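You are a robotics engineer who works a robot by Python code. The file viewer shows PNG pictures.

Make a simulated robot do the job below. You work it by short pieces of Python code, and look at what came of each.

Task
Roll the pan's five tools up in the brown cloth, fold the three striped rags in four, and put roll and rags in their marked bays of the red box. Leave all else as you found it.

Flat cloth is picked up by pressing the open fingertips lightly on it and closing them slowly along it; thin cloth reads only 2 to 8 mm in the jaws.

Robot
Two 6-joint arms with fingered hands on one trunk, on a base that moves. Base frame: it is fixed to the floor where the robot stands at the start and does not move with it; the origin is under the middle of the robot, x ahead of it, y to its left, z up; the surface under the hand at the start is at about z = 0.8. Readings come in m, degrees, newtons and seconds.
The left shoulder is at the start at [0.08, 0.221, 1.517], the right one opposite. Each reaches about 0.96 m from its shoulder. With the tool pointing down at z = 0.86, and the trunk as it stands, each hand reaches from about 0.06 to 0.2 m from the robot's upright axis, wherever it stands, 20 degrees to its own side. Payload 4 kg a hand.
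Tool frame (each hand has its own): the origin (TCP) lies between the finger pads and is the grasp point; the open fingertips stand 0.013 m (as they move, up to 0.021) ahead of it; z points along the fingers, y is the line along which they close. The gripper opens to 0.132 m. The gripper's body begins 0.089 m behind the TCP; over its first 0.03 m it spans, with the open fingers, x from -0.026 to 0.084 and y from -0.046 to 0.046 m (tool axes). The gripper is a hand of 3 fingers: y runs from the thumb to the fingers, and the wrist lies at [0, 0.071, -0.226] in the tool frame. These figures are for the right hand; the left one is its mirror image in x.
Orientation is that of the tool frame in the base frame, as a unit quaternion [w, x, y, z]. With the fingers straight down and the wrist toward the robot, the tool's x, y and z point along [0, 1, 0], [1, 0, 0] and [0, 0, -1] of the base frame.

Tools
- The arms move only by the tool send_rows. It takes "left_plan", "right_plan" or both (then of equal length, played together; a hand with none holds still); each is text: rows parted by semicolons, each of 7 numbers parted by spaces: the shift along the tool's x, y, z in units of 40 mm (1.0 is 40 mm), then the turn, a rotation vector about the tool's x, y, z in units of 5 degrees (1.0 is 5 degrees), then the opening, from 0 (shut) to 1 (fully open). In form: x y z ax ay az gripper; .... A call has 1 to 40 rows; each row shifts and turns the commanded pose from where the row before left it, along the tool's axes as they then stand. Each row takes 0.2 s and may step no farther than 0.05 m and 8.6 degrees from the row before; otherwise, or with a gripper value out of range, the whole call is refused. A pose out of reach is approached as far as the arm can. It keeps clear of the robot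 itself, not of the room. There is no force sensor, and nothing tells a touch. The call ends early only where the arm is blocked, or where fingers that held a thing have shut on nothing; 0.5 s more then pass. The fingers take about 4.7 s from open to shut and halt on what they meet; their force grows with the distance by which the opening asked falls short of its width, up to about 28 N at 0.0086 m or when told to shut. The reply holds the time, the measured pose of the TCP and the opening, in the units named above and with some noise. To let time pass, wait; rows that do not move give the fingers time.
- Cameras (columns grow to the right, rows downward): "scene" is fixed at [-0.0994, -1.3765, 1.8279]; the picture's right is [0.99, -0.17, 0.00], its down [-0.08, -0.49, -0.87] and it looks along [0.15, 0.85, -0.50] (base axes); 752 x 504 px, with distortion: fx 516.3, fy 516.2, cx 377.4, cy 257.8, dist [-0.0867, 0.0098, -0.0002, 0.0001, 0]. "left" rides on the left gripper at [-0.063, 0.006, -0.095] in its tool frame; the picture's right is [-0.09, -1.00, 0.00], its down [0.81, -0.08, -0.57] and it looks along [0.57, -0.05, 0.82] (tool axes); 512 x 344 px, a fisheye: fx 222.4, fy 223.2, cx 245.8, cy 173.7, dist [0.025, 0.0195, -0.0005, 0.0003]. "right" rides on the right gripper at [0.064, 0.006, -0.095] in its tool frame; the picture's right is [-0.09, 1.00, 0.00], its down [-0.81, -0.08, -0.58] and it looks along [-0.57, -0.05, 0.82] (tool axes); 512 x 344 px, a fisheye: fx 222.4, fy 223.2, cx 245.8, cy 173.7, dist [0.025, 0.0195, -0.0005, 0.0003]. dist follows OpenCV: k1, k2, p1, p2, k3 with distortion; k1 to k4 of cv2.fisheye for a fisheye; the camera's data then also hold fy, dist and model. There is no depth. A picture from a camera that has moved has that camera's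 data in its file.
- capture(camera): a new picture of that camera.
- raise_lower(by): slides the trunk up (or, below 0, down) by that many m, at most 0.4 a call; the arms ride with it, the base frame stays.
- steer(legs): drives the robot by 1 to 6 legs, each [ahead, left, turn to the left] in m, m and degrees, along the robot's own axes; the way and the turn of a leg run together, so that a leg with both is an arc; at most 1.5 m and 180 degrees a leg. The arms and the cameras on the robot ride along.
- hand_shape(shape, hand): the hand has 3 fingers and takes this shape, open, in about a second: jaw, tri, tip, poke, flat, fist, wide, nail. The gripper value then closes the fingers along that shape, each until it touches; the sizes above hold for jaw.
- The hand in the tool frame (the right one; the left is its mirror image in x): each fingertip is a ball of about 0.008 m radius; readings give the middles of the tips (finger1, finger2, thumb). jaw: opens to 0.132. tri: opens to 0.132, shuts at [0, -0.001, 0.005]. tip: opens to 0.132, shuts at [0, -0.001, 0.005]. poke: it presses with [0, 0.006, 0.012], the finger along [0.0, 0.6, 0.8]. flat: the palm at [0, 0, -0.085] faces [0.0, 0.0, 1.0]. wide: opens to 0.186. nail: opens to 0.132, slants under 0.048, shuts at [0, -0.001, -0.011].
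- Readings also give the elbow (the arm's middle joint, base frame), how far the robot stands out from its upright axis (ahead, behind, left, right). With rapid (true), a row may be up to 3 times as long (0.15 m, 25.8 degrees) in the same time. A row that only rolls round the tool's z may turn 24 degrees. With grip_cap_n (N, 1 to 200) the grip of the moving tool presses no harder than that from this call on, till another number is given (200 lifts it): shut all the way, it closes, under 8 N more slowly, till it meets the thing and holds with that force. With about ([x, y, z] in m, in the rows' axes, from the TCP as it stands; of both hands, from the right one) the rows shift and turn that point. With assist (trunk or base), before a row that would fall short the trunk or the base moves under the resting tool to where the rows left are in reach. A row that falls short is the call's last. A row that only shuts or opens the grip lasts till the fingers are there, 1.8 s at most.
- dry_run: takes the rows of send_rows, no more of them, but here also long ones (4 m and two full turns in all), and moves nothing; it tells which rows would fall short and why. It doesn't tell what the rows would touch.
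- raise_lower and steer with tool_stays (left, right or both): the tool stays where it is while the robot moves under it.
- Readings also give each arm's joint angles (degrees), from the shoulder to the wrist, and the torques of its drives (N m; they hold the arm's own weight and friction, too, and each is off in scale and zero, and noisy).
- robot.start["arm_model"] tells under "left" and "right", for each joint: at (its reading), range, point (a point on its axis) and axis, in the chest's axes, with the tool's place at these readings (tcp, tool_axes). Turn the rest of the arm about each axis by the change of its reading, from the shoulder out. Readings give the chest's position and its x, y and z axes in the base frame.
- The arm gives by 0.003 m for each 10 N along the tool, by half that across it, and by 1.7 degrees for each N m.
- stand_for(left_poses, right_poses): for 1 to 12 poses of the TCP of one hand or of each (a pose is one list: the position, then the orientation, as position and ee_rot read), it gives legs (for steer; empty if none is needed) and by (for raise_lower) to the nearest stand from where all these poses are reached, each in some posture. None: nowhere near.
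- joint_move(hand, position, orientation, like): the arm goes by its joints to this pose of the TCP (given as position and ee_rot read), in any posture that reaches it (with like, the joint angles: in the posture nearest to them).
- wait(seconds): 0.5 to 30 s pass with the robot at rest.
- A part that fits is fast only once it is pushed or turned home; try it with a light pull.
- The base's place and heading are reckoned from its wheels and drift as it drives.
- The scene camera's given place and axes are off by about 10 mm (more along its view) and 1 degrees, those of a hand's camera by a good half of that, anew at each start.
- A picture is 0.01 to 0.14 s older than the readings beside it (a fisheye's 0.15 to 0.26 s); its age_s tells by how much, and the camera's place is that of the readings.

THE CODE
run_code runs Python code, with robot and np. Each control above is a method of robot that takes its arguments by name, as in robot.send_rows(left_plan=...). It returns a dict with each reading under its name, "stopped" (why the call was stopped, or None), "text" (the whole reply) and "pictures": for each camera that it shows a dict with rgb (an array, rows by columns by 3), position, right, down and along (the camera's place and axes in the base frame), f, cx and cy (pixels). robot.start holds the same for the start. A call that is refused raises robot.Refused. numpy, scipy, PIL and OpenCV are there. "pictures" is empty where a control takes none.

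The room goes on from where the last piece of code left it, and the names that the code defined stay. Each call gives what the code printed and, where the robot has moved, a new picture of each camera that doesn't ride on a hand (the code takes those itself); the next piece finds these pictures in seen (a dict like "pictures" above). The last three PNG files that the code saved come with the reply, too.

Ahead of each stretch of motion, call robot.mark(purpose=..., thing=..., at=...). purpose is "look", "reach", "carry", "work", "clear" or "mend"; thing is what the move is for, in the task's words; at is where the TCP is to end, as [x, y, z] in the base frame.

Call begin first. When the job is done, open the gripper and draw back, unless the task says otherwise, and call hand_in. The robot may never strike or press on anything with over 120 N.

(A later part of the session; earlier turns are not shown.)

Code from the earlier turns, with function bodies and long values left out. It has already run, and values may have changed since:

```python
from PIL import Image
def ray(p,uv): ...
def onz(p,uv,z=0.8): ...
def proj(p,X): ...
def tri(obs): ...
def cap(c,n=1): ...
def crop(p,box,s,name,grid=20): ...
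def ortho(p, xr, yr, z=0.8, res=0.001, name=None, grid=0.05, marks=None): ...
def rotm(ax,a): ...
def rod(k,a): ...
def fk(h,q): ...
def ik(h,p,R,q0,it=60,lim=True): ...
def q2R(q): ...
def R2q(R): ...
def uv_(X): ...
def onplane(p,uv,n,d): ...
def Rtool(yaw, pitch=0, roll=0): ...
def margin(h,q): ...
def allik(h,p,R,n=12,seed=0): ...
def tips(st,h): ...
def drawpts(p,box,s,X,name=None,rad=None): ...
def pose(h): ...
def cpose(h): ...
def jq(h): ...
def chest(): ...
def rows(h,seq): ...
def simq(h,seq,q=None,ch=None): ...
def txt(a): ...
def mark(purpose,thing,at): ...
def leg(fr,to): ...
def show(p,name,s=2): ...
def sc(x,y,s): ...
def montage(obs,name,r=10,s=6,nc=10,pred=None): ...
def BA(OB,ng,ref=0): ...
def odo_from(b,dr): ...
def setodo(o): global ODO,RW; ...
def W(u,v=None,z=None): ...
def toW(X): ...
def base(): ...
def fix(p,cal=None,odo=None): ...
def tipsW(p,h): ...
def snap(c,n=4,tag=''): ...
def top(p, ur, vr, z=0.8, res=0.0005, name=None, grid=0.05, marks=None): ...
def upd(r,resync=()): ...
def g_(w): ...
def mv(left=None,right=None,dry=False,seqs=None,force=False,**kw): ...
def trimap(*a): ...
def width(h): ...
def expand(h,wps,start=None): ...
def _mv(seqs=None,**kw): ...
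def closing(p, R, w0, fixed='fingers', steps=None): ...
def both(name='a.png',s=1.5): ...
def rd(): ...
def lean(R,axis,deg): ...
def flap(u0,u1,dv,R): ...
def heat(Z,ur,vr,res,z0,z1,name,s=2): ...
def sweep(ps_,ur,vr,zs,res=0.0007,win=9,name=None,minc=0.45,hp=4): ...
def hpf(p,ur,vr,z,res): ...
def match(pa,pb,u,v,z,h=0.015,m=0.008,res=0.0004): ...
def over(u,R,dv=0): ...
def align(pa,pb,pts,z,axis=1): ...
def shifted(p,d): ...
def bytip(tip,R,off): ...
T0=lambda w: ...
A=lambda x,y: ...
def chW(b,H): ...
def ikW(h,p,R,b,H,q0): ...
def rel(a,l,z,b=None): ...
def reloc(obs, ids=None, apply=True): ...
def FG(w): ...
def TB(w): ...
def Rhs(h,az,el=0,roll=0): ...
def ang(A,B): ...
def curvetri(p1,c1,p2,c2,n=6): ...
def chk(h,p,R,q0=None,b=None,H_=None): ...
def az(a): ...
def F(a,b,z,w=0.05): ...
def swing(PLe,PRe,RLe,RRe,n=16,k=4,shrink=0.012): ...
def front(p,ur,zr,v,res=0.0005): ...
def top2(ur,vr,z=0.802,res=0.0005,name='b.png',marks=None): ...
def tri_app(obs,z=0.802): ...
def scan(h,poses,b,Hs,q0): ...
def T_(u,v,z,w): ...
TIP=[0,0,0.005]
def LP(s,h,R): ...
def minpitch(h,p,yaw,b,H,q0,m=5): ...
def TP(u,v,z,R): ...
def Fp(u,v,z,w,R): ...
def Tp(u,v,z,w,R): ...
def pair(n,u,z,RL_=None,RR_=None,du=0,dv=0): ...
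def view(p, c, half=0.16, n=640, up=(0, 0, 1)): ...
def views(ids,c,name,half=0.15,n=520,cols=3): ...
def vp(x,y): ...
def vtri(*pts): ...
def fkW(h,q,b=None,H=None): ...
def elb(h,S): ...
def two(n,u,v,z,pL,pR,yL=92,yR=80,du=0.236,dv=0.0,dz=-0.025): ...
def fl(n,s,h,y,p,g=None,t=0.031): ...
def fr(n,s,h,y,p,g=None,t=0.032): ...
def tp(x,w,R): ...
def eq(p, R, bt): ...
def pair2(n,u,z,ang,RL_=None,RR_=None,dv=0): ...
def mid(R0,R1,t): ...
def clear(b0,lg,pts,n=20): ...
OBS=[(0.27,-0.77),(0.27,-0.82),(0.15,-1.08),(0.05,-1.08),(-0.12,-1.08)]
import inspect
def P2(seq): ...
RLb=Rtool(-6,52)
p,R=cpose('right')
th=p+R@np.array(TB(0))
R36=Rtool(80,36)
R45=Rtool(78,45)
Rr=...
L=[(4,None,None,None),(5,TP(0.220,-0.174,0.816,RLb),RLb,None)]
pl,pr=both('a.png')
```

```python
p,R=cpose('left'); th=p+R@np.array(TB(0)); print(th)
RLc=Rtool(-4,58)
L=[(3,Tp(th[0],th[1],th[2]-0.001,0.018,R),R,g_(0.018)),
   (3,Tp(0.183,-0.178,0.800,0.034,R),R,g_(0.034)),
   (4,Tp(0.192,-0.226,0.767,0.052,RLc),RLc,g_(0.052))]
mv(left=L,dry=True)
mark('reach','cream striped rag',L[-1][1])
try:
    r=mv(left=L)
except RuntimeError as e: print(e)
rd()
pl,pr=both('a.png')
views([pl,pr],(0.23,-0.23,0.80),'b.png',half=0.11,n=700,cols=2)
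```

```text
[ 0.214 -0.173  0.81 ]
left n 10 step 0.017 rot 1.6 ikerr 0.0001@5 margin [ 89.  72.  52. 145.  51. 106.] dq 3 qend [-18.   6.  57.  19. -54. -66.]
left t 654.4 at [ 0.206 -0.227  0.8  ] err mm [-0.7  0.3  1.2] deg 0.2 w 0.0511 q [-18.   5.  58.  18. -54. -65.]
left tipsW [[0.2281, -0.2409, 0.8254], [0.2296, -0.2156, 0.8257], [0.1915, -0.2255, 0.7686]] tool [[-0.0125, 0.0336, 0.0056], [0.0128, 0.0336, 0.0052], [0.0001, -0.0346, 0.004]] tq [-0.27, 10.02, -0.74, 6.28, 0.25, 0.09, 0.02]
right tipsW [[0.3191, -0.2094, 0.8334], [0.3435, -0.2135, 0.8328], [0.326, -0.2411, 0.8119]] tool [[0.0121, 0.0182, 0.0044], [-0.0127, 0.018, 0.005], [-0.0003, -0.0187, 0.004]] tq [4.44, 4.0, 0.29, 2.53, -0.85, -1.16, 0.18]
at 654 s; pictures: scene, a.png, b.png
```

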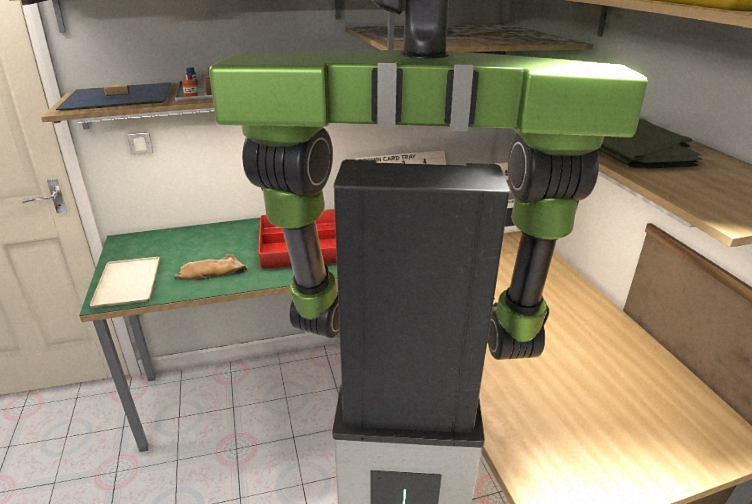

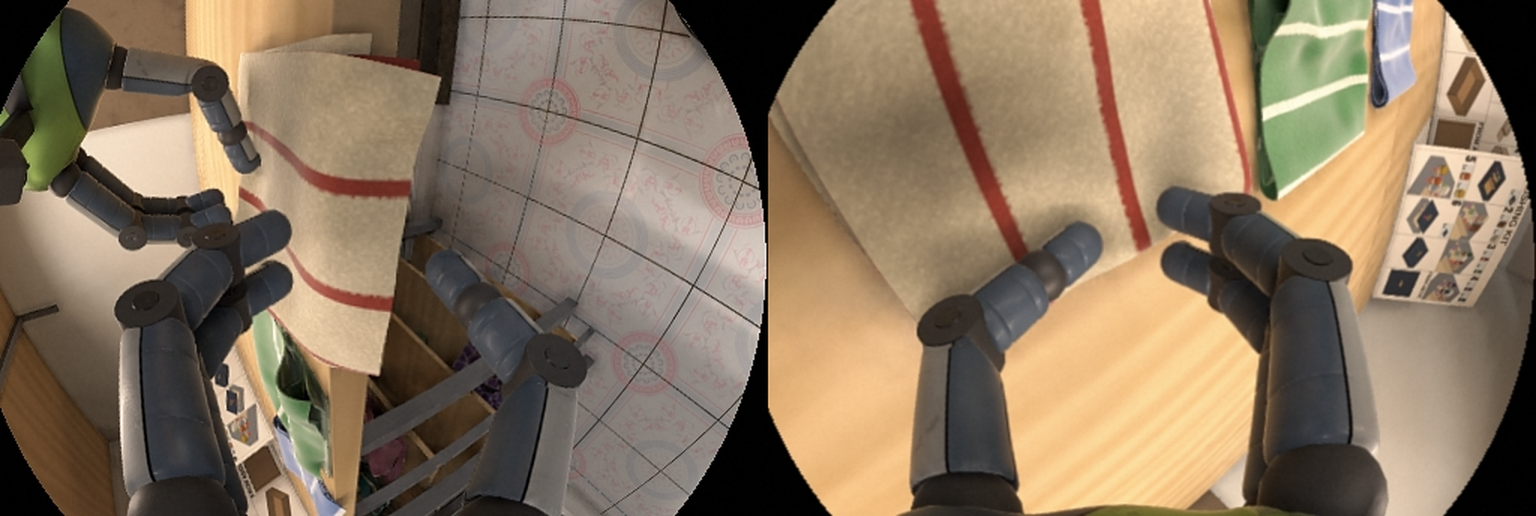

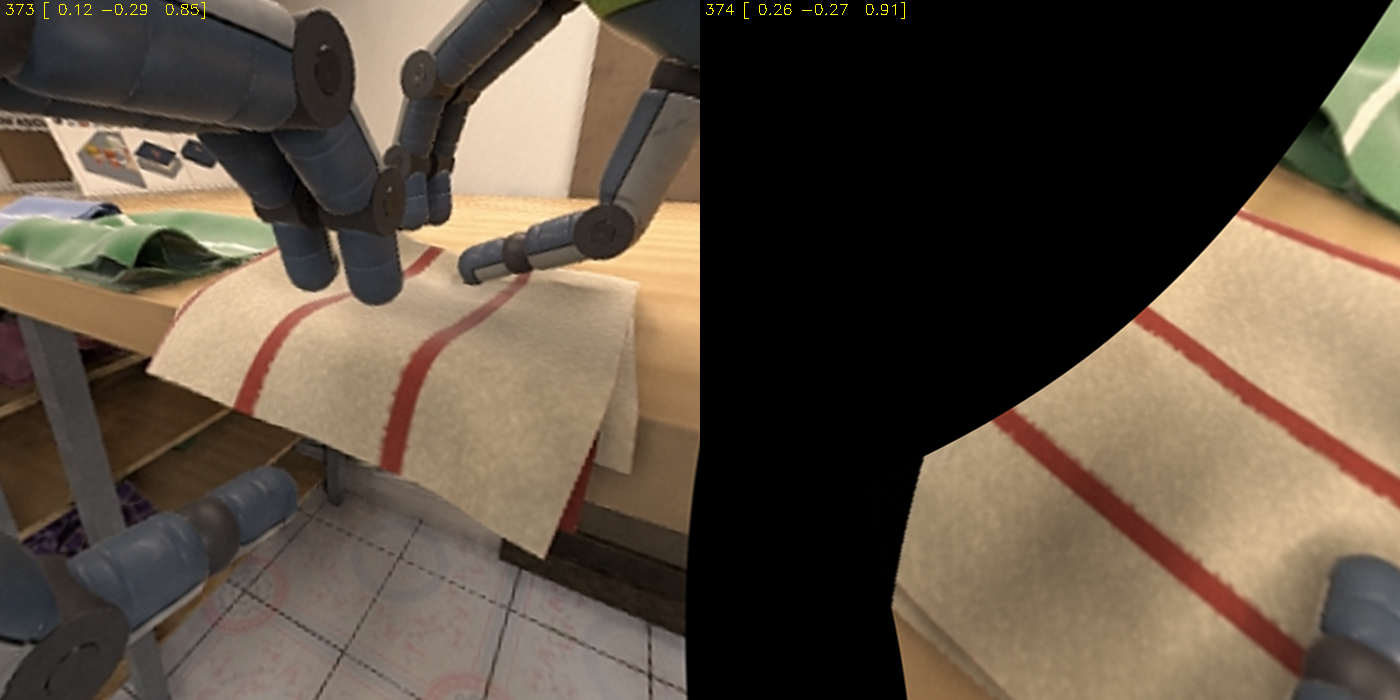

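```python
def onv(p,uv,v):
    d=ray(p,uv); 
    if isinstance(d,tuple): o,d=d
    else: o=np.array(p['position'])
    return o+d*(v-o[1])/d[1]
print(onv(pl,(260,202),-0.207), onv(pl,(273,125),-0.256), onv(pl,(253,250),-0.16))
```

```text
Traceback (most recent call last):
  File "code321", line 6, in <module>
    print(onv(pl,(260,202),-0.207), onv(pl,(273,125),-0.256), onv(pl,(253,250),-0.16))
          ~~~^^^^^^^^^^^^^^^^^^^^^
  File "code321", line 5, in onv
    return o+d*(v-o[1])/d[1]
                        ~^^^
IndexError: index 1 is out of bounds for axis 0 with size 1
at 654 s; pictures: none, as the robot has not moved
```

```python
def onv(p,uv,v):
    d=ray(p,uv); 
    if isinstance(d,tuple): o,d=d
    else: o=np.array(p['position'])
    d=np.array(d).ravel(); o=np.array(o).ravel()
    return o+d*(v-o[1])/d[1]
print(pl['position'])
print(onv(pl,(260,202),-0.207), onv(pl,(273,125),-0.256), onv(pl,(253,250),-0.16))
```

```text
[ 0.121 -0.295  0.854]
[ 0.205 -0.207  0.784] [ 0.207 -0.256  0.779] [ 0.205 -0.16   0.785]
at 654 s; pictures: none, as the robot has not moved
```

```python
vv=-0.226
L=[(3,Tp(0.2210,vv,0.765,0.052,RLc),RLc,g_(0.052)),
   (2,Tp(0.2195,vv,0.779,0.046,RLc),RLc,g_(0.046)),
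   (2,Tp(0.2175,vv,0.791,0.036,RLc),RLc,g_(0.036)),
   (2,Tp(0.2205,vv,0.801,0.028,RLc),RLc,g_(0.028))]
mark('reach','cream striped rag',L[-1][1])
r=mv(left=L)
rd()
pl,pr=both('a.png')
views([pl],(0.22,-0.23,0.80),'b.png',half=0.08,n=800,cols=1)
```

```text
left t 656.6 at [ 0.229 -0.227  0.823] err mm [-0.2 -0.1  0.5] deg 0.3 w 0.0269 q [-21.   5.  63.  17. -58. -61.]
left tipsW [[0.2419, -0.2401, 0.8368], [0.2444, -0.2162, 0.8378], [0.2212, -0.2262, 0.8059]] tool [[-0.0124, 0.0189, 0.0043], [0.0116, 0.0202, 0.0045], [0.0, -0.0188, 0.0025]] tq [-0.33, 9.58, -0.72, 6.88, 0.38, 0.17, 0.03]
right tipsW [[0.3191, -0.2095, 0.8334], [0.3435, -0.2136, 0.8328], [0.326, -0.2412, 0.8119]] tool [[0.0121, 0.0182, 0.0044], [-0.0127, 0.018, 0.005], [-0.0003, -0.0187, 0.004]] tq [4.68, 3.87, 0.05, 2.62, -0.86, -1.2, 0.14]
at 657 s; pictures: scene, a.png, b.png
```

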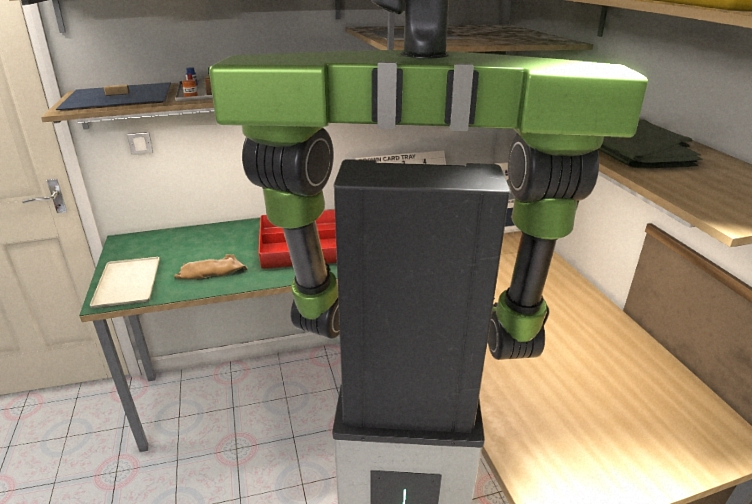

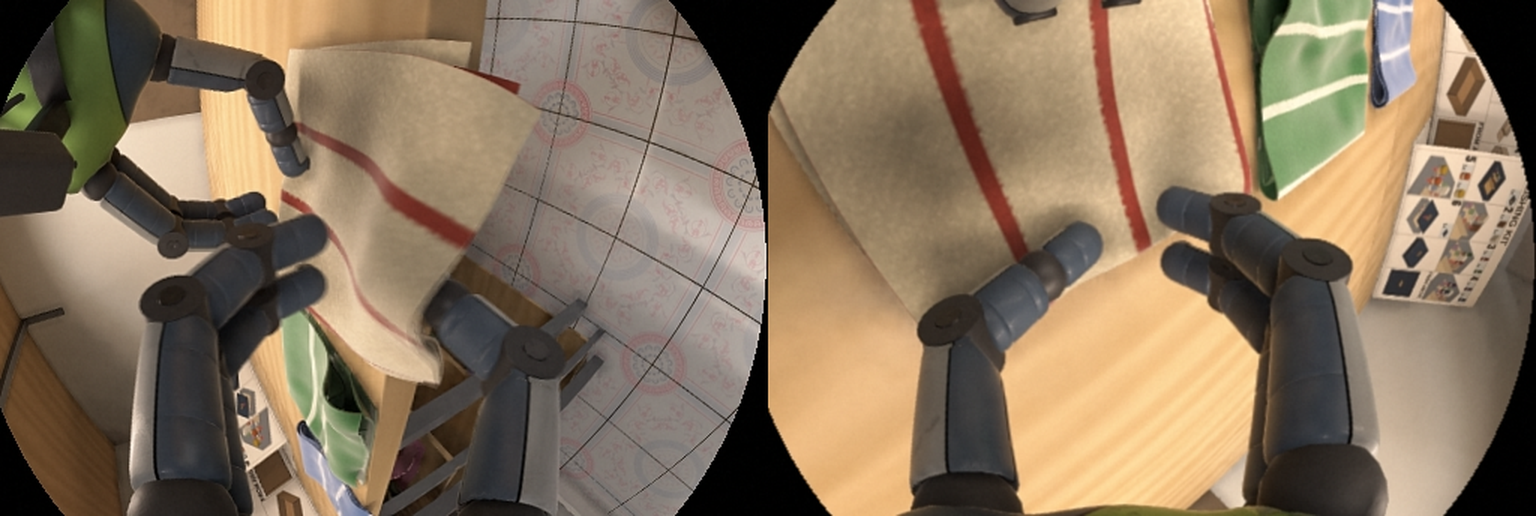

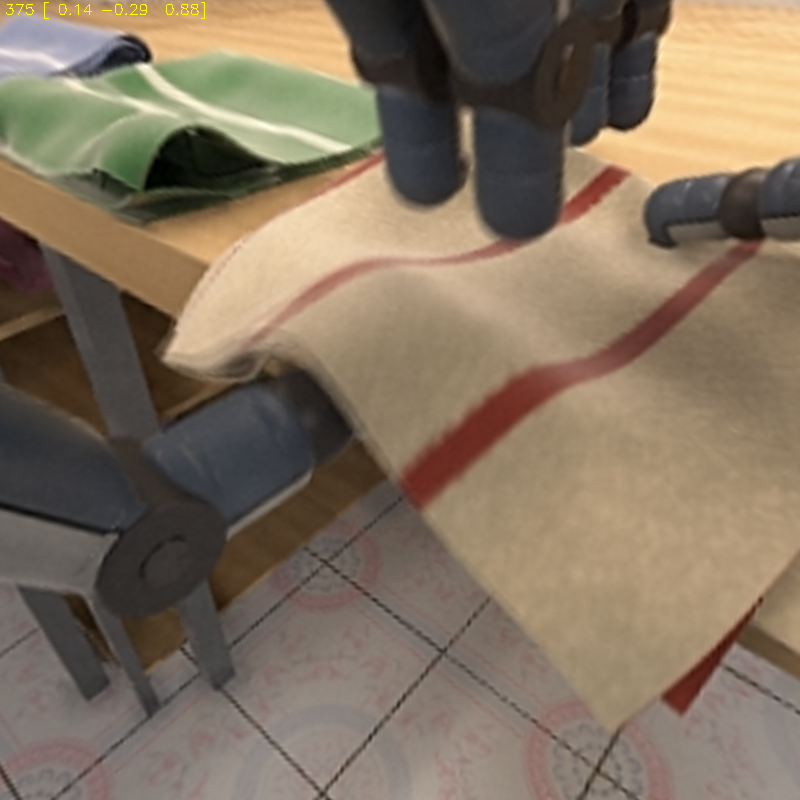

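```python
L=[(2,Tp(0.2205,vv,0.805,0.016,RLc),RLc,g_(0.016)),
   (4,Tp(0.2205,vv,0.807,0.0,RLc),RLc,0.0),(2,None,None,None)]
Rr=[(4,None,None,None),(4,Tp(0.335,-0.26,0.86,0.02,R36),R36,None)]
mark('reach','cream striped rag',L[1][1])
r=mv(left=L,right=Rr,grip_cap_n=24)
rd()
pl,pr=both('a.png')
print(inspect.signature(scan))
def T(u,v,z,y,p): 
    R=Rtool(y,p); return (TP(u,v,z,R),R)
Ps=[T(0.22,-0.04,0.79,0,58),T(0.245,-0.04,0.795,0,28),T(0.22,-0.04,1.0,0,58),T(0.22,0.165,0.79,0,58),T(0.12,0.45,1.05,-5,58),T(0.12,0.45,0.94,-5,55),T(-0.005,0.455,0.815,-5,38),T(-0.05,0.46,0.815,-5,38)]
for b in [(0.0,-0.30,70),(0.0,-0.25,70),(0.0,-0.20,70),(-0.08,-0.2,60),(-0.05,-0.15,60)]:
    print(b); scan('left',Ps,b,[1.30,1.40,1.50],jq('left'))
```

```text
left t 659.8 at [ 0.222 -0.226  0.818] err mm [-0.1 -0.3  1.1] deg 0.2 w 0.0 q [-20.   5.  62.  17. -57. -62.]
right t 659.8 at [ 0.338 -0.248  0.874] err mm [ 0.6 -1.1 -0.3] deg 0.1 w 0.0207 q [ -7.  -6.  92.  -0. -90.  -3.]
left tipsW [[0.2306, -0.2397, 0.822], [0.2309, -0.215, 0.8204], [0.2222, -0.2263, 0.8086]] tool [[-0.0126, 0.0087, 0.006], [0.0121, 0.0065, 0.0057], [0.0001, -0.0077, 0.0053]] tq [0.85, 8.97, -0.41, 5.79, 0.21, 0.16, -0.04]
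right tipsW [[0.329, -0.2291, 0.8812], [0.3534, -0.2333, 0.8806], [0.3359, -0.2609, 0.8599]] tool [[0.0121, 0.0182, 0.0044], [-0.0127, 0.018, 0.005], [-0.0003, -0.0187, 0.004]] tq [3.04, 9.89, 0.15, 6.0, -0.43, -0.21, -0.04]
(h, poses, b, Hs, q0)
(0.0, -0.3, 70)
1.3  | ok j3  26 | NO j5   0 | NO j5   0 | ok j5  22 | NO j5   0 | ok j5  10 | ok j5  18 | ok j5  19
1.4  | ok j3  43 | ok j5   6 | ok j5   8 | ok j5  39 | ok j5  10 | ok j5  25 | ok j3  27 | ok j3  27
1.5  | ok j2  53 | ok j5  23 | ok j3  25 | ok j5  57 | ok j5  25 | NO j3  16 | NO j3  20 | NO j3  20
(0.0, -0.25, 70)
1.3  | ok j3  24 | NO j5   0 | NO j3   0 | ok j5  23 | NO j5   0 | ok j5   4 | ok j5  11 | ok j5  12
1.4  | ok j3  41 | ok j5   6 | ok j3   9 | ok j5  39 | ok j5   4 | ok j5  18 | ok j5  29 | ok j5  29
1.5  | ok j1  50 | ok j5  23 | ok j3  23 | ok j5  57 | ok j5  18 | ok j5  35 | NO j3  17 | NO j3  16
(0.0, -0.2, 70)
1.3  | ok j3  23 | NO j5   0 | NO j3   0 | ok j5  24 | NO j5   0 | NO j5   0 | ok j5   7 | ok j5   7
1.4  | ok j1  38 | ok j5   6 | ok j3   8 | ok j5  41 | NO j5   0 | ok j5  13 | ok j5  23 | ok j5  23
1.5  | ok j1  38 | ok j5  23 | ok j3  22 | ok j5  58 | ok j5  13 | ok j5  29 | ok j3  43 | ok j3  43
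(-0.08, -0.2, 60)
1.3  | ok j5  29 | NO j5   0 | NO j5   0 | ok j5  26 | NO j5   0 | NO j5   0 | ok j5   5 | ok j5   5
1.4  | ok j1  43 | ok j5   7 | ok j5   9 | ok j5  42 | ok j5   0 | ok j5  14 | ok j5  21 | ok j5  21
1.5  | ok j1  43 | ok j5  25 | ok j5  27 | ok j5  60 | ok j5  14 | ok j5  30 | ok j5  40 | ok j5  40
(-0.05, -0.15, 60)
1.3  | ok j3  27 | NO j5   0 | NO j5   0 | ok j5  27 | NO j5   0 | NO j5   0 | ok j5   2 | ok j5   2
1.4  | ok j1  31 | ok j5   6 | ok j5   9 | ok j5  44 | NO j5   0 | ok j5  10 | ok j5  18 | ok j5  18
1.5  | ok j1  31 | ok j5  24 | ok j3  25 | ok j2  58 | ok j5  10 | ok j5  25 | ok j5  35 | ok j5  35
at 660 s; pictures: scene, a.png
```

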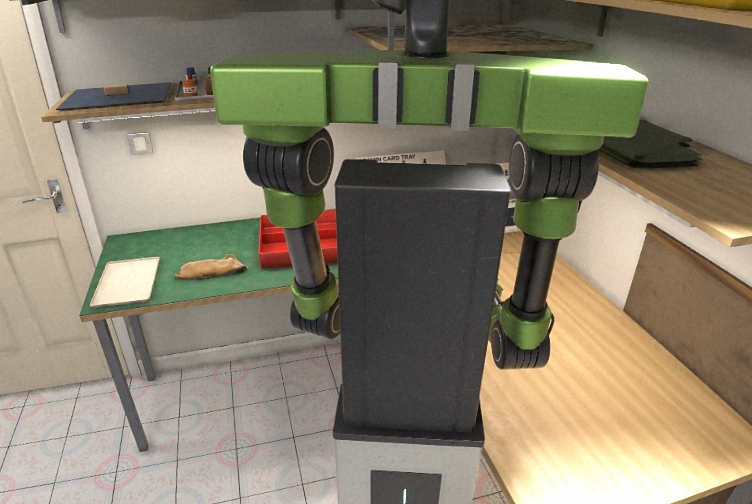

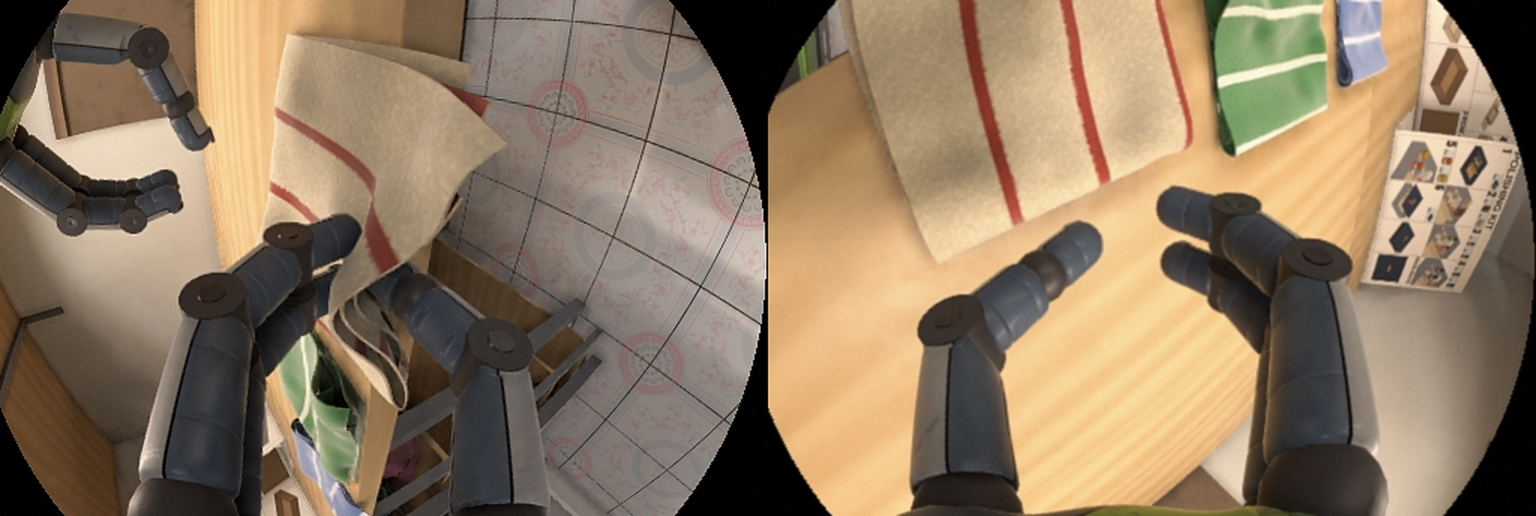

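```python
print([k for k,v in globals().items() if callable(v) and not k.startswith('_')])
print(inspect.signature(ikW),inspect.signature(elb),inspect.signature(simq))
Ps=[T(0.22,-0.04,0.78,0,58),T(0.245,-0.04,0.795,0,28),T(0.25,-0.04,0.98,0,58),T(0.22,0.165,0.79,0,58),T(0.12,0.45,1.05,-5,62),T(0.12,0.45,0.94,-5,55),T(-0.005,0.455,0.815,-5,38),T(-0.05,0.46,0.815,-5,38)]
for b in [(0.0,-0.27,70),(0.0,-0.24,70),(-0.05,-0.24,65),(-0.1,-0.22,58)]:
    print(b); scan('left',Ps,b,[1.44,1.47],jq('left'))
```

```text
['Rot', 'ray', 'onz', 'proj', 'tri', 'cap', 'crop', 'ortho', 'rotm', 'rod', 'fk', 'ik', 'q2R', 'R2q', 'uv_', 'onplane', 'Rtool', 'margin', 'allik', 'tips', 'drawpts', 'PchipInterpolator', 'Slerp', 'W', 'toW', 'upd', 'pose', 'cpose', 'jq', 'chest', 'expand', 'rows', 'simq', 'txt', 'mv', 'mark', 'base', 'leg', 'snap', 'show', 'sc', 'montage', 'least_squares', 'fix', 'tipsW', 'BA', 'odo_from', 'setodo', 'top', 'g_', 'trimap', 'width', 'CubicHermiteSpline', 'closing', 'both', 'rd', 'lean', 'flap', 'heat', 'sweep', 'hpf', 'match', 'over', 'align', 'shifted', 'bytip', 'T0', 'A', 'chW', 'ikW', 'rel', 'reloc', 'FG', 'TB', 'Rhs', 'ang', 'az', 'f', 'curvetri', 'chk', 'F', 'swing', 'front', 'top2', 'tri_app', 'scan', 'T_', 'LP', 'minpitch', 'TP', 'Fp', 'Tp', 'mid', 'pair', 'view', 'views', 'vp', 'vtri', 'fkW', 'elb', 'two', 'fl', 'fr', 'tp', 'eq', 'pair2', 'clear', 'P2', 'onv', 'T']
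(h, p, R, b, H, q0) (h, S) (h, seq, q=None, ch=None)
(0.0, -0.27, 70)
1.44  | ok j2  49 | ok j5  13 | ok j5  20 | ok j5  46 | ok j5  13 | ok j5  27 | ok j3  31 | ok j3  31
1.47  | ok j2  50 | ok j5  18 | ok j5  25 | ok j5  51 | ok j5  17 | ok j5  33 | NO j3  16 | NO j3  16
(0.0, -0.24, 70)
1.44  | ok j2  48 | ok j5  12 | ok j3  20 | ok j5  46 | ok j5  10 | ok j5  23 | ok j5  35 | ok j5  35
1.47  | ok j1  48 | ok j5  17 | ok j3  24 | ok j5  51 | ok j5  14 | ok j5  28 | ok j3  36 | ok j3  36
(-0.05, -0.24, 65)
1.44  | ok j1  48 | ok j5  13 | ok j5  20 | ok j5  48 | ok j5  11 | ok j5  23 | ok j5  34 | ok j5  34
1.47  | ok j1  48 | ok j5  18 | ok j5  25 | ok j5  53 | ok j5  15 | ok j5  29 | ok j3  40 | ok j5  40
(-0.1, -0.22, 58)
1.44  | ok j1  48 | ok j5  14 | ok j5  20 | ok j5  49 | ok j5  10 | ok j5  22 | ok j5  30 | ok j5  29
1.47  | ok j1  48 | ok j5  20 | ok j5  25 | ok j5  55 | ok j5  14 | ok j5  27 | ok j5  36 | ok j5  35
at 660 s; pictures: none, as the robot has not moved
```

```python
S1=(-0.04,-0.24,66.0); dz=1.46-chest()[0][2]; print(dz)
pL,RL=eq(*T(0.20,0.20,1.0-dz,-4,62),S1); print(pL,RL)
pR,RRp=eq(*T(0.47,-0.02,0.93-dz,80,55),S1); print(pR)
L=[(4,TP(0.25,-0.226,0.875,RLc),RLc,None),(4,TP(0.275,-0.226,0.96,Rtool(-3,60)),Rtool(-3,60),None),(5,pL,RL,None)]
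Rr=[(13,pR,RRp,None)]
mv(left=L,right=Rr,dry=True)
lg=leg(base(),S1); print(lg, clear(base(),lg,OBS))
```

```text
-0.07790000000000008
[ 0.216 -0.195  1.08 ] [[-0.005  0.469  0.883]
 [ 1.     0.002  0.004]
 [ 0.     0.883 -0.469]]
[ 0.505 -0.398  1.011]
left n 13 step 0.032 rot 0.8 ikerr 0.0000@10 margin [ 82.  66.  37. 146.  18. 110.] dq 5 qend [-16.   0. 110.  18. -97. -50.]
right n 13 step 0.026 rot 1.5 ikerr 0.0000@5 margin [ 61.  47.  28. 151.  22. 113.] dq 6 qend [ 46. -18. 119.  13. -93. -59.]
[0.36209159852717554, 0.20308708942729697, -4.271170206945499] [0.031 0.048 0.152 0.147 0.198]
at 660 s; pictures: scene
```

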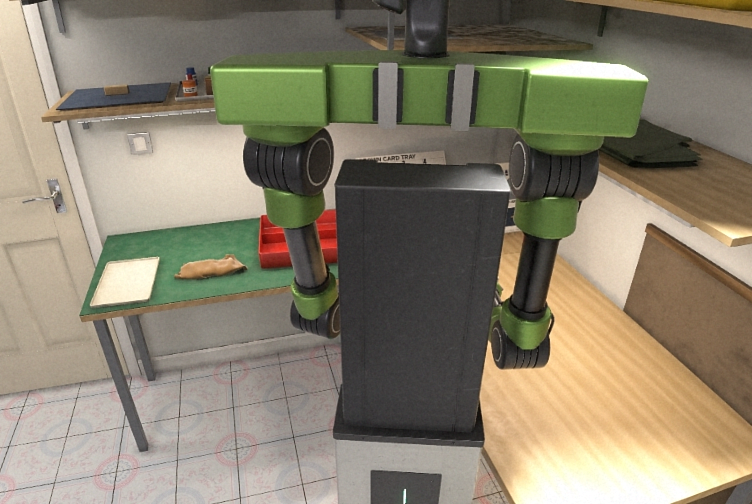

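```python
print(clear(base(),[0.001,0,0],OBS))
Rr=[(9,pR,RRp,None),(4,None,None,None)]
mark('carry','cream striped rag',pL)
r=mv(left=L,right=Rr)
pl,pr=both('a.png')
```

```text
[0.031 0.048 0.152 0.147 0.198]
left t 663.0 at [ 0.215 -0.195  1.08 ] err mm [-0.5 -0.4 -0.2] deg 0.4 w 0.0 q [-16.   0. 111.  18. -98. -50.]
right t 663.0 at [ 0.506 -0.399  1.01 ] err mm [ 0.7 -1.1 -0.8] deg 0.2 w 0.0207 q [ 47. -18. 119.  13. -93. -59.]
at 663 s; pictures: scene, a.png
```

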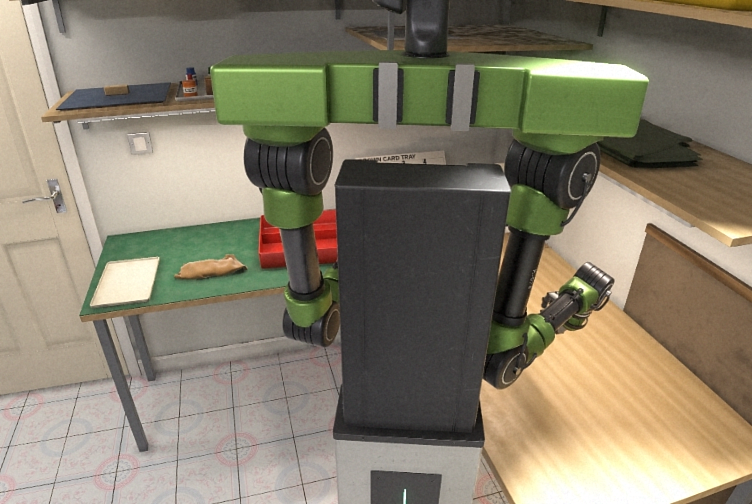

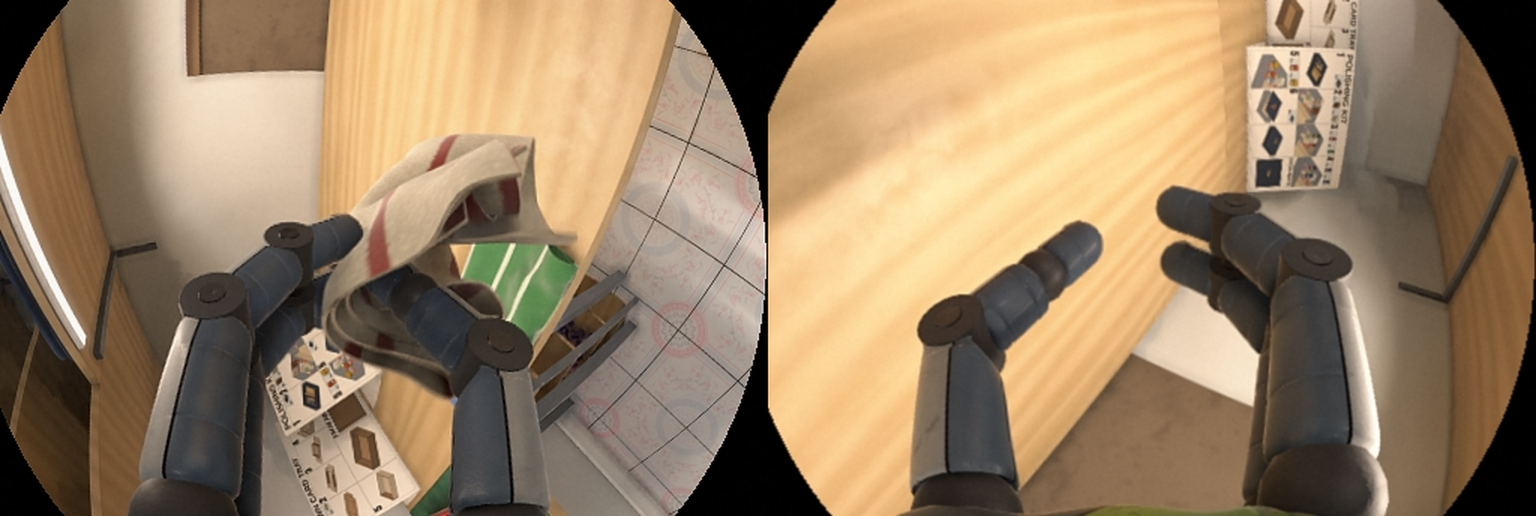

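```python
crop(pl,(190,70,410,290),4.5,'a.png',20)
pA=pl
```

```text
at 663 s; pictures: a.png
```

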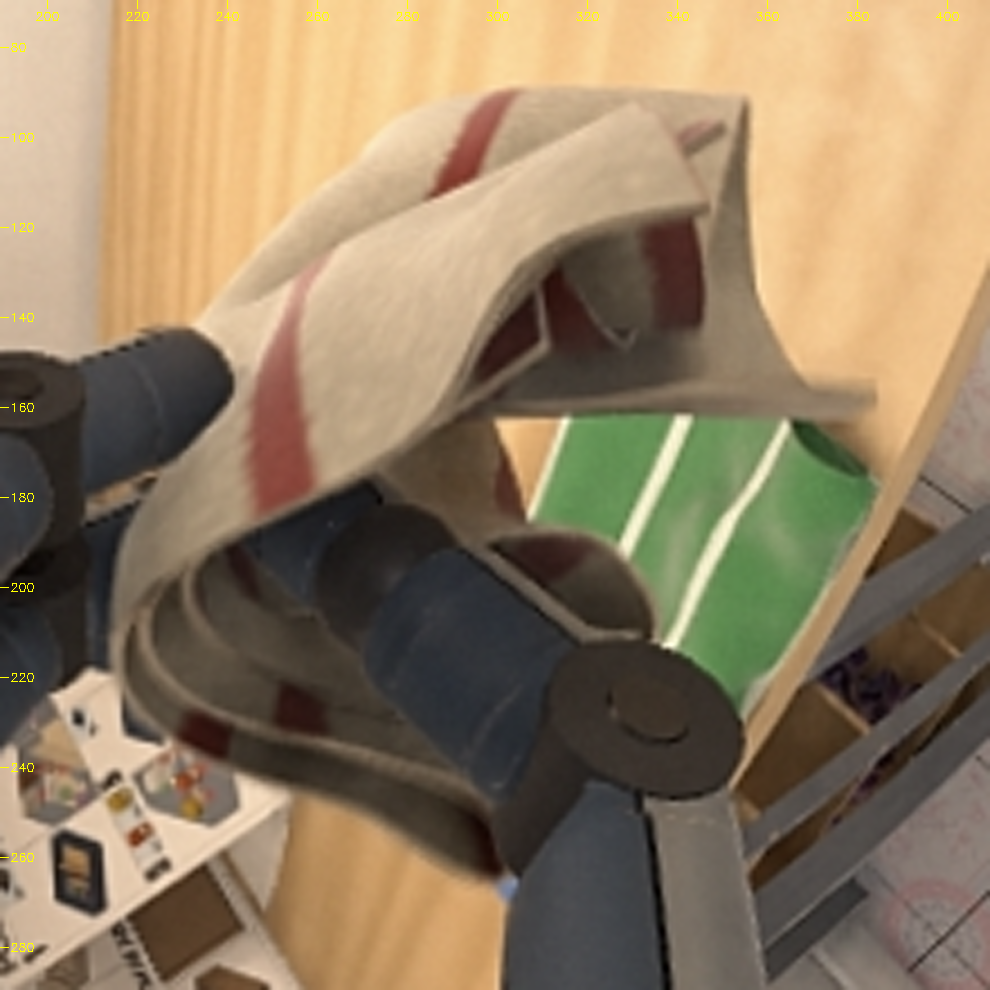

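```python
def rayW(p,uv):
    d=ray(p,uv)
    if isinstance(d,tuple): d=d[1]
    return np.array(p['position']),np.array(d).ravel()/np.linalg.norm(d)
def onsph(p,uv,c,r):
    o,d=rayW(p,uv); b=d@(c-o); disc=b*b-((c-o)@(c-o)-r*r)
    if disc<0: return 'miss',o+d*b-c
    return (o+d*(b-disc**.5)-c).round(3),(o+d*(b+disc**.5)-c).round(3)
p,R=pose('left'); c=p+R@TIP
for nm,uv,r_ in [('top corner',(346,117),0.075),('top edge pt',(331,94),0.075),('bottom corner',(384,158),0.082),('fold2 near',(355,92),0.145),('fold2 stripe',(303,90),0.13),('far',(300,264),0.072),('far low',(335,200),0.14)]:
    print(nm,onsph(pl,uv,c,r_))
```

```text
top corner (array([-0.05 , -0.055, -0.006]), array([-0.012, -0.036, -0.065]))
top edge pt (array([-0.044, -0.06 , -0.003]), array([-0.   , -0.047, -0.059]))
bottom corner (array([-0.065, -0.049, -0.01 ]), array([-0.046, -0.027, -0.062]))
fold2 near (array([-0.1  , -0.078,  0.07 ]), array([ 0.033, -0.039, -0.136]))
fold2 stripe (array([-0.091, -0.075,  0.054]), array([ 0.072, -0.027, -0.105]))
far (array([-0.068, -0.018,  0.016]), array([-0.043,  0.05 , -0.028]))
far low (array([-0.094, -0.083,  0.062]), array([ 0.005,  0.067, -0.123]))
at 663 s; pictures: none, as the robot has not moved
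```

```python
import time
import scipy.sparse as sp
class Sheet:
    def __init__(s,N=13,Lx=0.15,Ly=0.155,cb=0.016,mu=0.6,shear=1.0,c=12.):
        s.N=N; s.mu=mu
        xs=np.linspace(0,Lx,N); ys=np.linspace(-Ly/2,Ly/2,N)
        X,Y=np.meshgrid(xs,ys,indexing='ij'); s.x0=np.c_[X.ravel(),Y.ravel(),np.zeros(N*N)]
        idx=np.arange(N*N).reshape(N,N); T=[]
        for i in range(N-1):
            for j in range(N-1):
                a,b,c_,d=idx[i,j],idx[i+1,j],idx[i+1,j+1],idx[i,j+1]
                T+= [(a,b,c_),(a,c_,d)] if (i+j)%2==0 else [(a,b,d),(b,c_,d)]
        s.T=np.array(T); E={}
        for t in T:
            for k in range(3):
                e=tuple(sorted((t[k],t[(k+1)%3]))); E.setdefault(e,[]).append(t[(k+2)%3])
        s.E=np.array(list(E)); s.l0=np.linalg.norm(s.x0[s.E[:,0]]-s.x0[s.E[:,1]],axis=1)
        dx=Lx/(N-1); A=Lx*Ly/len(T); s.m=np.zeros(N*N); np.add.at(s.m,s.T.ravel(),A/3)
        s.k=np.where(s.l0>dx*1.2,shear,1.0)*c*c*0.6
        ne=len(s.E); s.D=sp.csr_matrix((np.r_[np.ones(ne),-np.ones(ne)],(np.r_[np.arange(ne),np.arange(ne)],np.r_[s.E[:,0],s.E[:,1]])),shape=(ne,N*N)); s.Dt=s.D.T.tocsr()
        Q=np.zeros((N*N,N*N)); cot=lambda u,v:(u@v)/np.linalg.norm(np.cross(u,v))
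        for e,o in E.items():
            if len(o)<2: continue
            x0,x1,x2,x3=s.x0[[e[0],e[1],o[0],o[1]]]
            c01=cot(x1-x0,x2-x0);c02=cot(x1-x0,x3-x0);c03=cot(x0-x1,x2-x1);c04=cot(x0-x1,x3-x1)
            K=np.array([c03+c04,c01+c02,-c01-c03,-c02-c04]); ii=[e[0],e[1],o[0],o[1]]
            Q[np.ix_(ii,ii)]+=np.outer(K,K)/(2*A)
        s.Q=sp.csr_matrix(Q*9.81*cb**3); s.x=s.x0.copy(); s.v=np.zeros_like(s.x); s.dt=0.25*dx/c
    def step(s,pin=None,pos=None,floor=0.0):
        d=s.D@s.x; l=np.sqrt((d*d).sum(1)); dv=s.D@s.v
        f=(s.k*(l-s.l0)+s.k*2e-4*(dv*d).sum(1)/l)[:,None]*d/l[:,None]
        F=-(s.Dt@f)-s.Q@(s.x+0.002*s.v)
        s.v+=s.dt*(F/s.m[:,None]+[0,0,-9.81]-4*s.v)
        zn=s.x[:,2]+s.dt*s.v[:,2]; c=zn<floor
        if c.any():
            dn=(floor-zn[c])/s.dt; s.v[c,2]+=dn; vt=s.v[c,:2]; n=np.sqrt((vt*vt).sum(1))+1e-12
            s.v[c,:2]=vt*np.maximum(0,1-s.mu*dn/n)[:,None]
        if pin is not None: s.v[pin]=(pos-s.x[pin])/s.dt
        s.x+=s.dt*s.v
def gripnodes(s,depth=0.02,v0=0.0):
    d=s.x0-[depth,v0,0]; pin=np.where((abs(d[:,0])<0.0085)&(abs(d[:,1])<0.014))[0]
    return pin,d[pin]
def grip_pos(loc,u,z,pitch,ridge,v=0.0):
    a=np.radians(90-pitch); ex=np.array([np.cos(a),0,-np.sin(a)]); ez=np.array([np.sin(a),0,np.cos(a)]); r=np.radians(ridge)
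    return np.array([u,v,z])+loc[:,:1]*ex+loc[:,1:2]*np.cos(r)*np.array([0,1,0])-abs(loc[:,1:2])*np.sin(r)*ez
def play(s,pin,loc,keys):
    # keys: (t,u,z,pitch,ridge)
    K=np.array(keys,float); n=int((K[-1,0]-K[0,0])/s.dt)
    ts=K[0,0]+np.arange(1,n+1)*s.dt; V=np.array([np.interp(ts,K[:,0],K[:,j]) for j in range(1,5)]).T
    for i in range(n):
        if i%8==0:
            p0=s.x[pin].copy(); p1=grip_pos(loc,*V[min(i+7,n-1)])
        s.step(pin,p0+(p1-p0)*((i%8)+1)/8)
def settle(s,t=0.8):
    for i in range(int(t/s.dt)): s.step()
t0=time.time()
s=Sheet(); pin,loc=gripnodes(s); print(len(pin),s.dt)
play(s,pin,loc,[(0,0.02,0.0,90,0),(0.5,0.02,0.014,58,25),(1.1,0.045,0.075,58,25),(1.7,0.07,0.16,60,25),(2.2,0.07,0.2,62,25),(2.8,0.07,0.2,62,25)])
N=s.N; c=np.array([0.07,0,0.2]); print(time.time()-t0, (s.x[[0,N-1,N*N-N,N*N-1,N*N-N//2-1]]-c).round(3))
```

```text
6 0.00026041666666666666
0.9169862270355225 [[-0.053  0.012 -0.044]
 [-0.053 -0.012 -0.044]
 [ 0.018 -0.036 -0.144]
 [ 0.018  0.036 -0.144]
 [ 0.071  0.    -0.112]]
at 663 s; pictures: none, as the robot has not moved
```

```python
import copy,cv2
def draw(s,sc=1500,n=330,cx=None):
    ims=[]; x=s.x; c=x.mean(0) if cx is None else cx
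    for view in (0,1):
        im=np.full((n if view==0 else n*2//3,n,3),255,np.uint8)
        if view==0: P=np.c_[x[:,0]-c[0],-(x[:,1]-c[1])]*sc+n/2; dep=x[:,2]
        else: P=np.c_[(x[:,1]-c[1])*sc+n/2,n*2//3-10-(x[:,2]-max(0,x[:,2].min()))*sc]; dep=-x[:,0]
        nn=np.cross(x[s.T[:,1]]-x[s.T[:,0]],x[s.T[:,2]]-x[s.T[:,0]]); nn/=np.linalg.norm(nn,axis=1)[:,None]
        for k in np.argsort(dep[s.T].mean(1)):
            a=nn[k,2] if view==0 else -nn[k,0]
            col=(int(120+120*abs(a)),int(110+110*abs(a)),90) if a>0 else (80,int(90+90*abs(a)),int(130+120*abs(a)))
            cv2.fillConvexPoly(im,P[s.T[k]].astype(np.int32),col); cv2.polylines(im,[P[s.T[k]].astype(np.int32)],True,(60,60,60),1)
        ims.append(im)
    return np.vstack(ims)
def hang(cb,mu=0.6,ridge=20):
    s=Sheet(cb=cb,mu=mu); pin,loc=gripnodes(s)
    play(s,pin,loc,[(0,0.02,0.0,90,0),(0.5,0.02,0.014,58,ridge),(1.1,0.045,0.075,58,ridge),(1.7,0.07,0.16,60,ridge),(2.2,0.07,0.2,62,ridge),(3.0,0.07,0.2,62,ridge)])
    return s,pin,loc
rowsI=[]
for cb in (0.019,0.023):
    s0,pin,loc=hang(cb); print(cb,(s0.x[[0,N*N-N,N*N-N//2-1]]-c).round(3))
    ims=[draw(s0)]
    s=copy.deepcopy(s0); play(s,pin,loc,[(0,0.07,0.2,62,20),(0.5,0.07,0.14,58,20),(1.2,0.01,0.085,50,20),(2.0,-0.07,0.035,42,20),(2.8,-0.12,0.016,40,20)]); ims.append(draw(s)); settle(s); ims.append(draw(s))
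    s=copy.deepcopy(s0); play(s,pin,loc,[(0,0.07,0.2,62,20),(1.0,0.07,0.14,25,20),(1.7,0.13,0.085,10,20),(2.5,0.2,0.04,0,20),(3.0,0.22,0.022,0,20)]); ims.append(draw(s)); settle(s); ims.append(draw(s))
    rowsI.append(np.hstack(ims))
Image.fromarray(np.vstack(rowsI)).save('a.png')
```

```text
0.019 [[-0.047 -0.06  -0.021]
 [ 0.017 -0.027 -0.146]
 [ 0.073  0.    -0.111]]
0.023 [[-0.052 -0.054 -0.02 ]
 [ 0.027 -0.036 -0.144]
 [ 0.078  0.    -0.108]]
at 663 s; pictures: a.png
```

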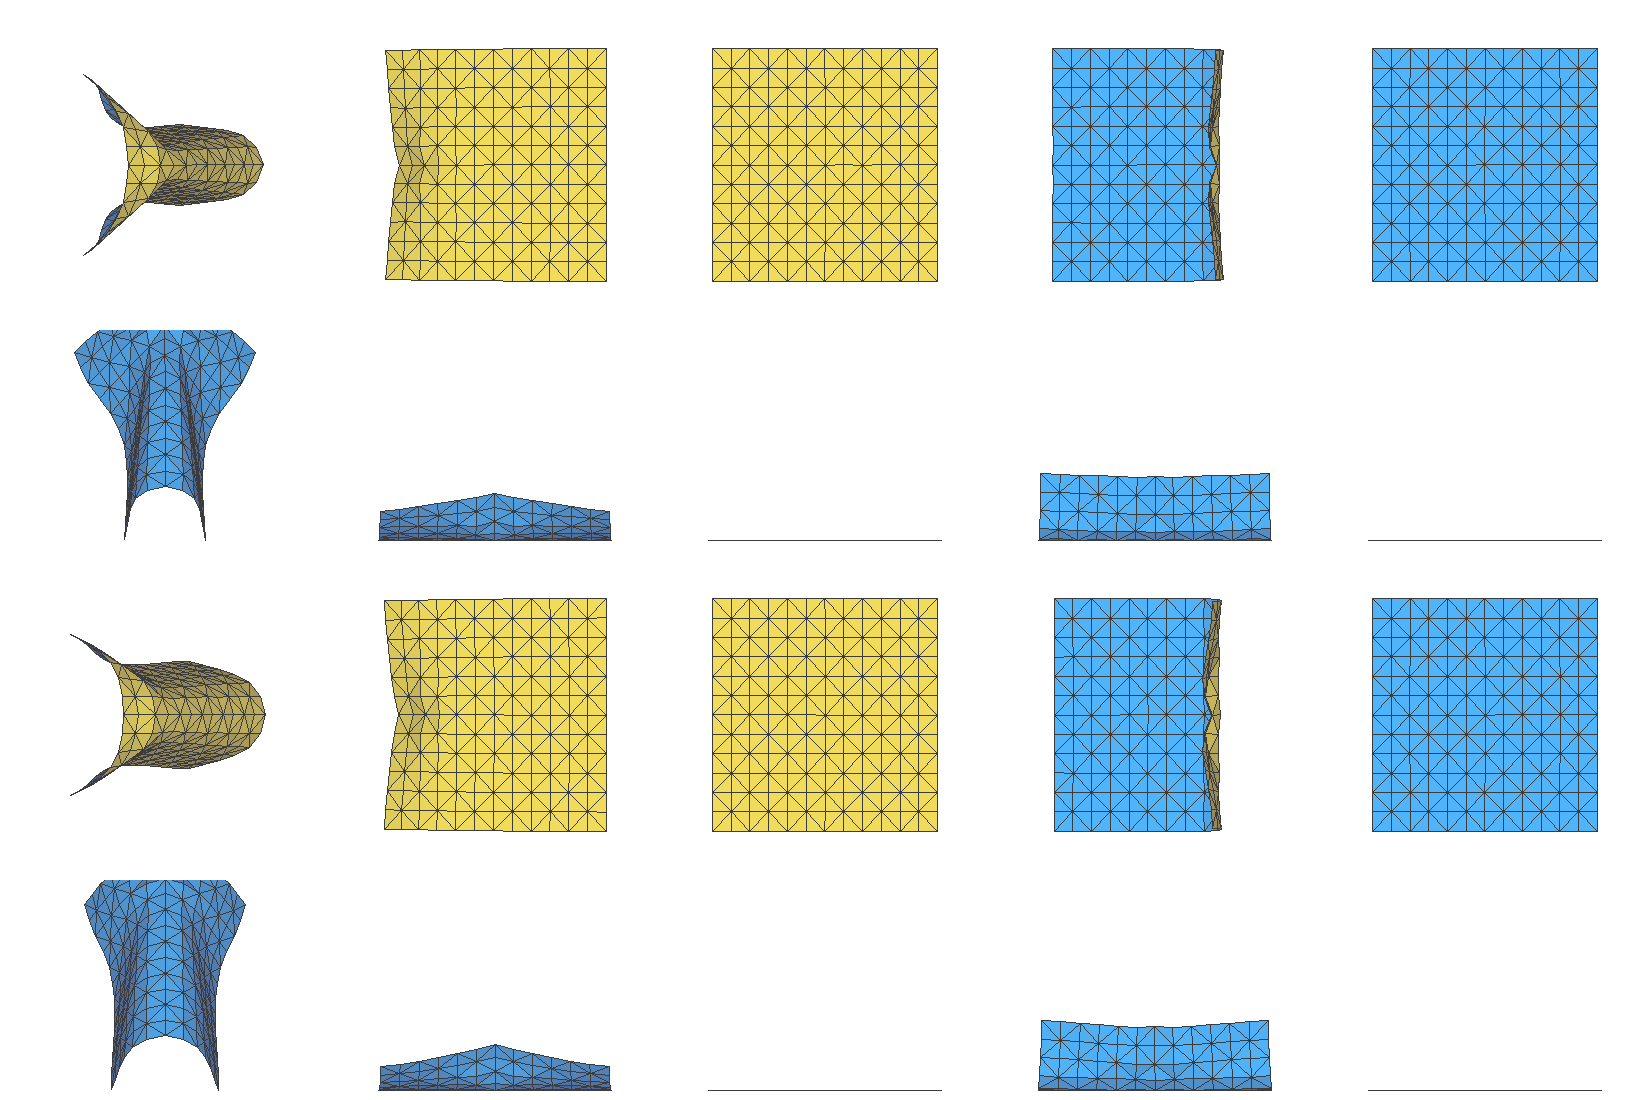

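```python
def hang(cb,mu=0.6,ridge=20,shear=1.0,v0=0.0):
    s=Sheet(cb=cb,mu=mu,shear=shear); pin,loc=gripnodes(s,v0=v0)
    play(s,pin,loc,[(0,0.02,0.0,90,0),(0.5,0.02,0.014,58,ridge),(1.1,0.045,0.075,58,ridge),(1.7,0.07,0.16,60,ridge),(2.2,0.07,0.2,62,ridge),(3.0,0.07,0.2,62,ridge)])
    return s,pin,loc
KA=[(0,0.07,0.2,62,20),(0.5,0.07,0.14,58,20),(1.2,0.01,0.085,50,20),(2.0,-0.07,0.035,42,20),(2.8,-0.12,0.016,40,20)]
KA2=[(0,0.07,0.2,62,20),(0.8,0.07,0.14,35,20),(1.5,0.01,0.085,25,20),(2.3,-0.07,0.04,20,20),(3.0,-0.12,0.018,20,20)]
KB=[(0,0.07,0.2,62,20),(1.0,0.07,0.14,25,20),(1.7,0.13,0.085,10,20),(2.5,0.2,0.04,0,20),(3.0,0.22,0.022,0,20)]
rowsI=[]
for cb,mu,sh in ((0.016,0.8,1),(0.016,0.8,0.02),(0.013,0.8,0.02),(0.018,1.0,0.02)):
    s0,pin,loc=hang(cb,mu,20,sh); print(cb,mu,sh,(s0.x[[0,N*N-N,N*N-N//2-1]]-c).round(3).tolist())
    ims=[draw(s0,1000,220)]
    for K in (KA,KA2,KB):
        s=copy.deepcopy(s0); play(s,pin,loc,K); ims.append(draw(s,1000,220)); settle(s); ims.append(draw(s,1000,220))
    rowsI.append(np.hstack(ims))
Image.fromarray(np.vstack(rowsI)).save('a.png')
```

```text
0.016 0.8 1 [[-0.053, 0.011, -0.043], [0.016, -0.038, -0.143], [0.069, 0.0, -0.113]]
0.016 0.8 0.02 [[-0.056, 0.001, -0.043], [0.011, -0.024, -0.163], [0.058, 0.0, -0.117]]
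0.013 0.8 0.02 [[-0.051, -0.003, -0.05], [0.005, -0.02, -0.163], [0.055, 0.0, -0.118]]
0.018 1.0 0.02 [[-0.059, -0.007, -0.04], [0.013, -0.029, -0.163], [0.059, 0.0, -0.117]]
at 663 s; pictures: a.png
```

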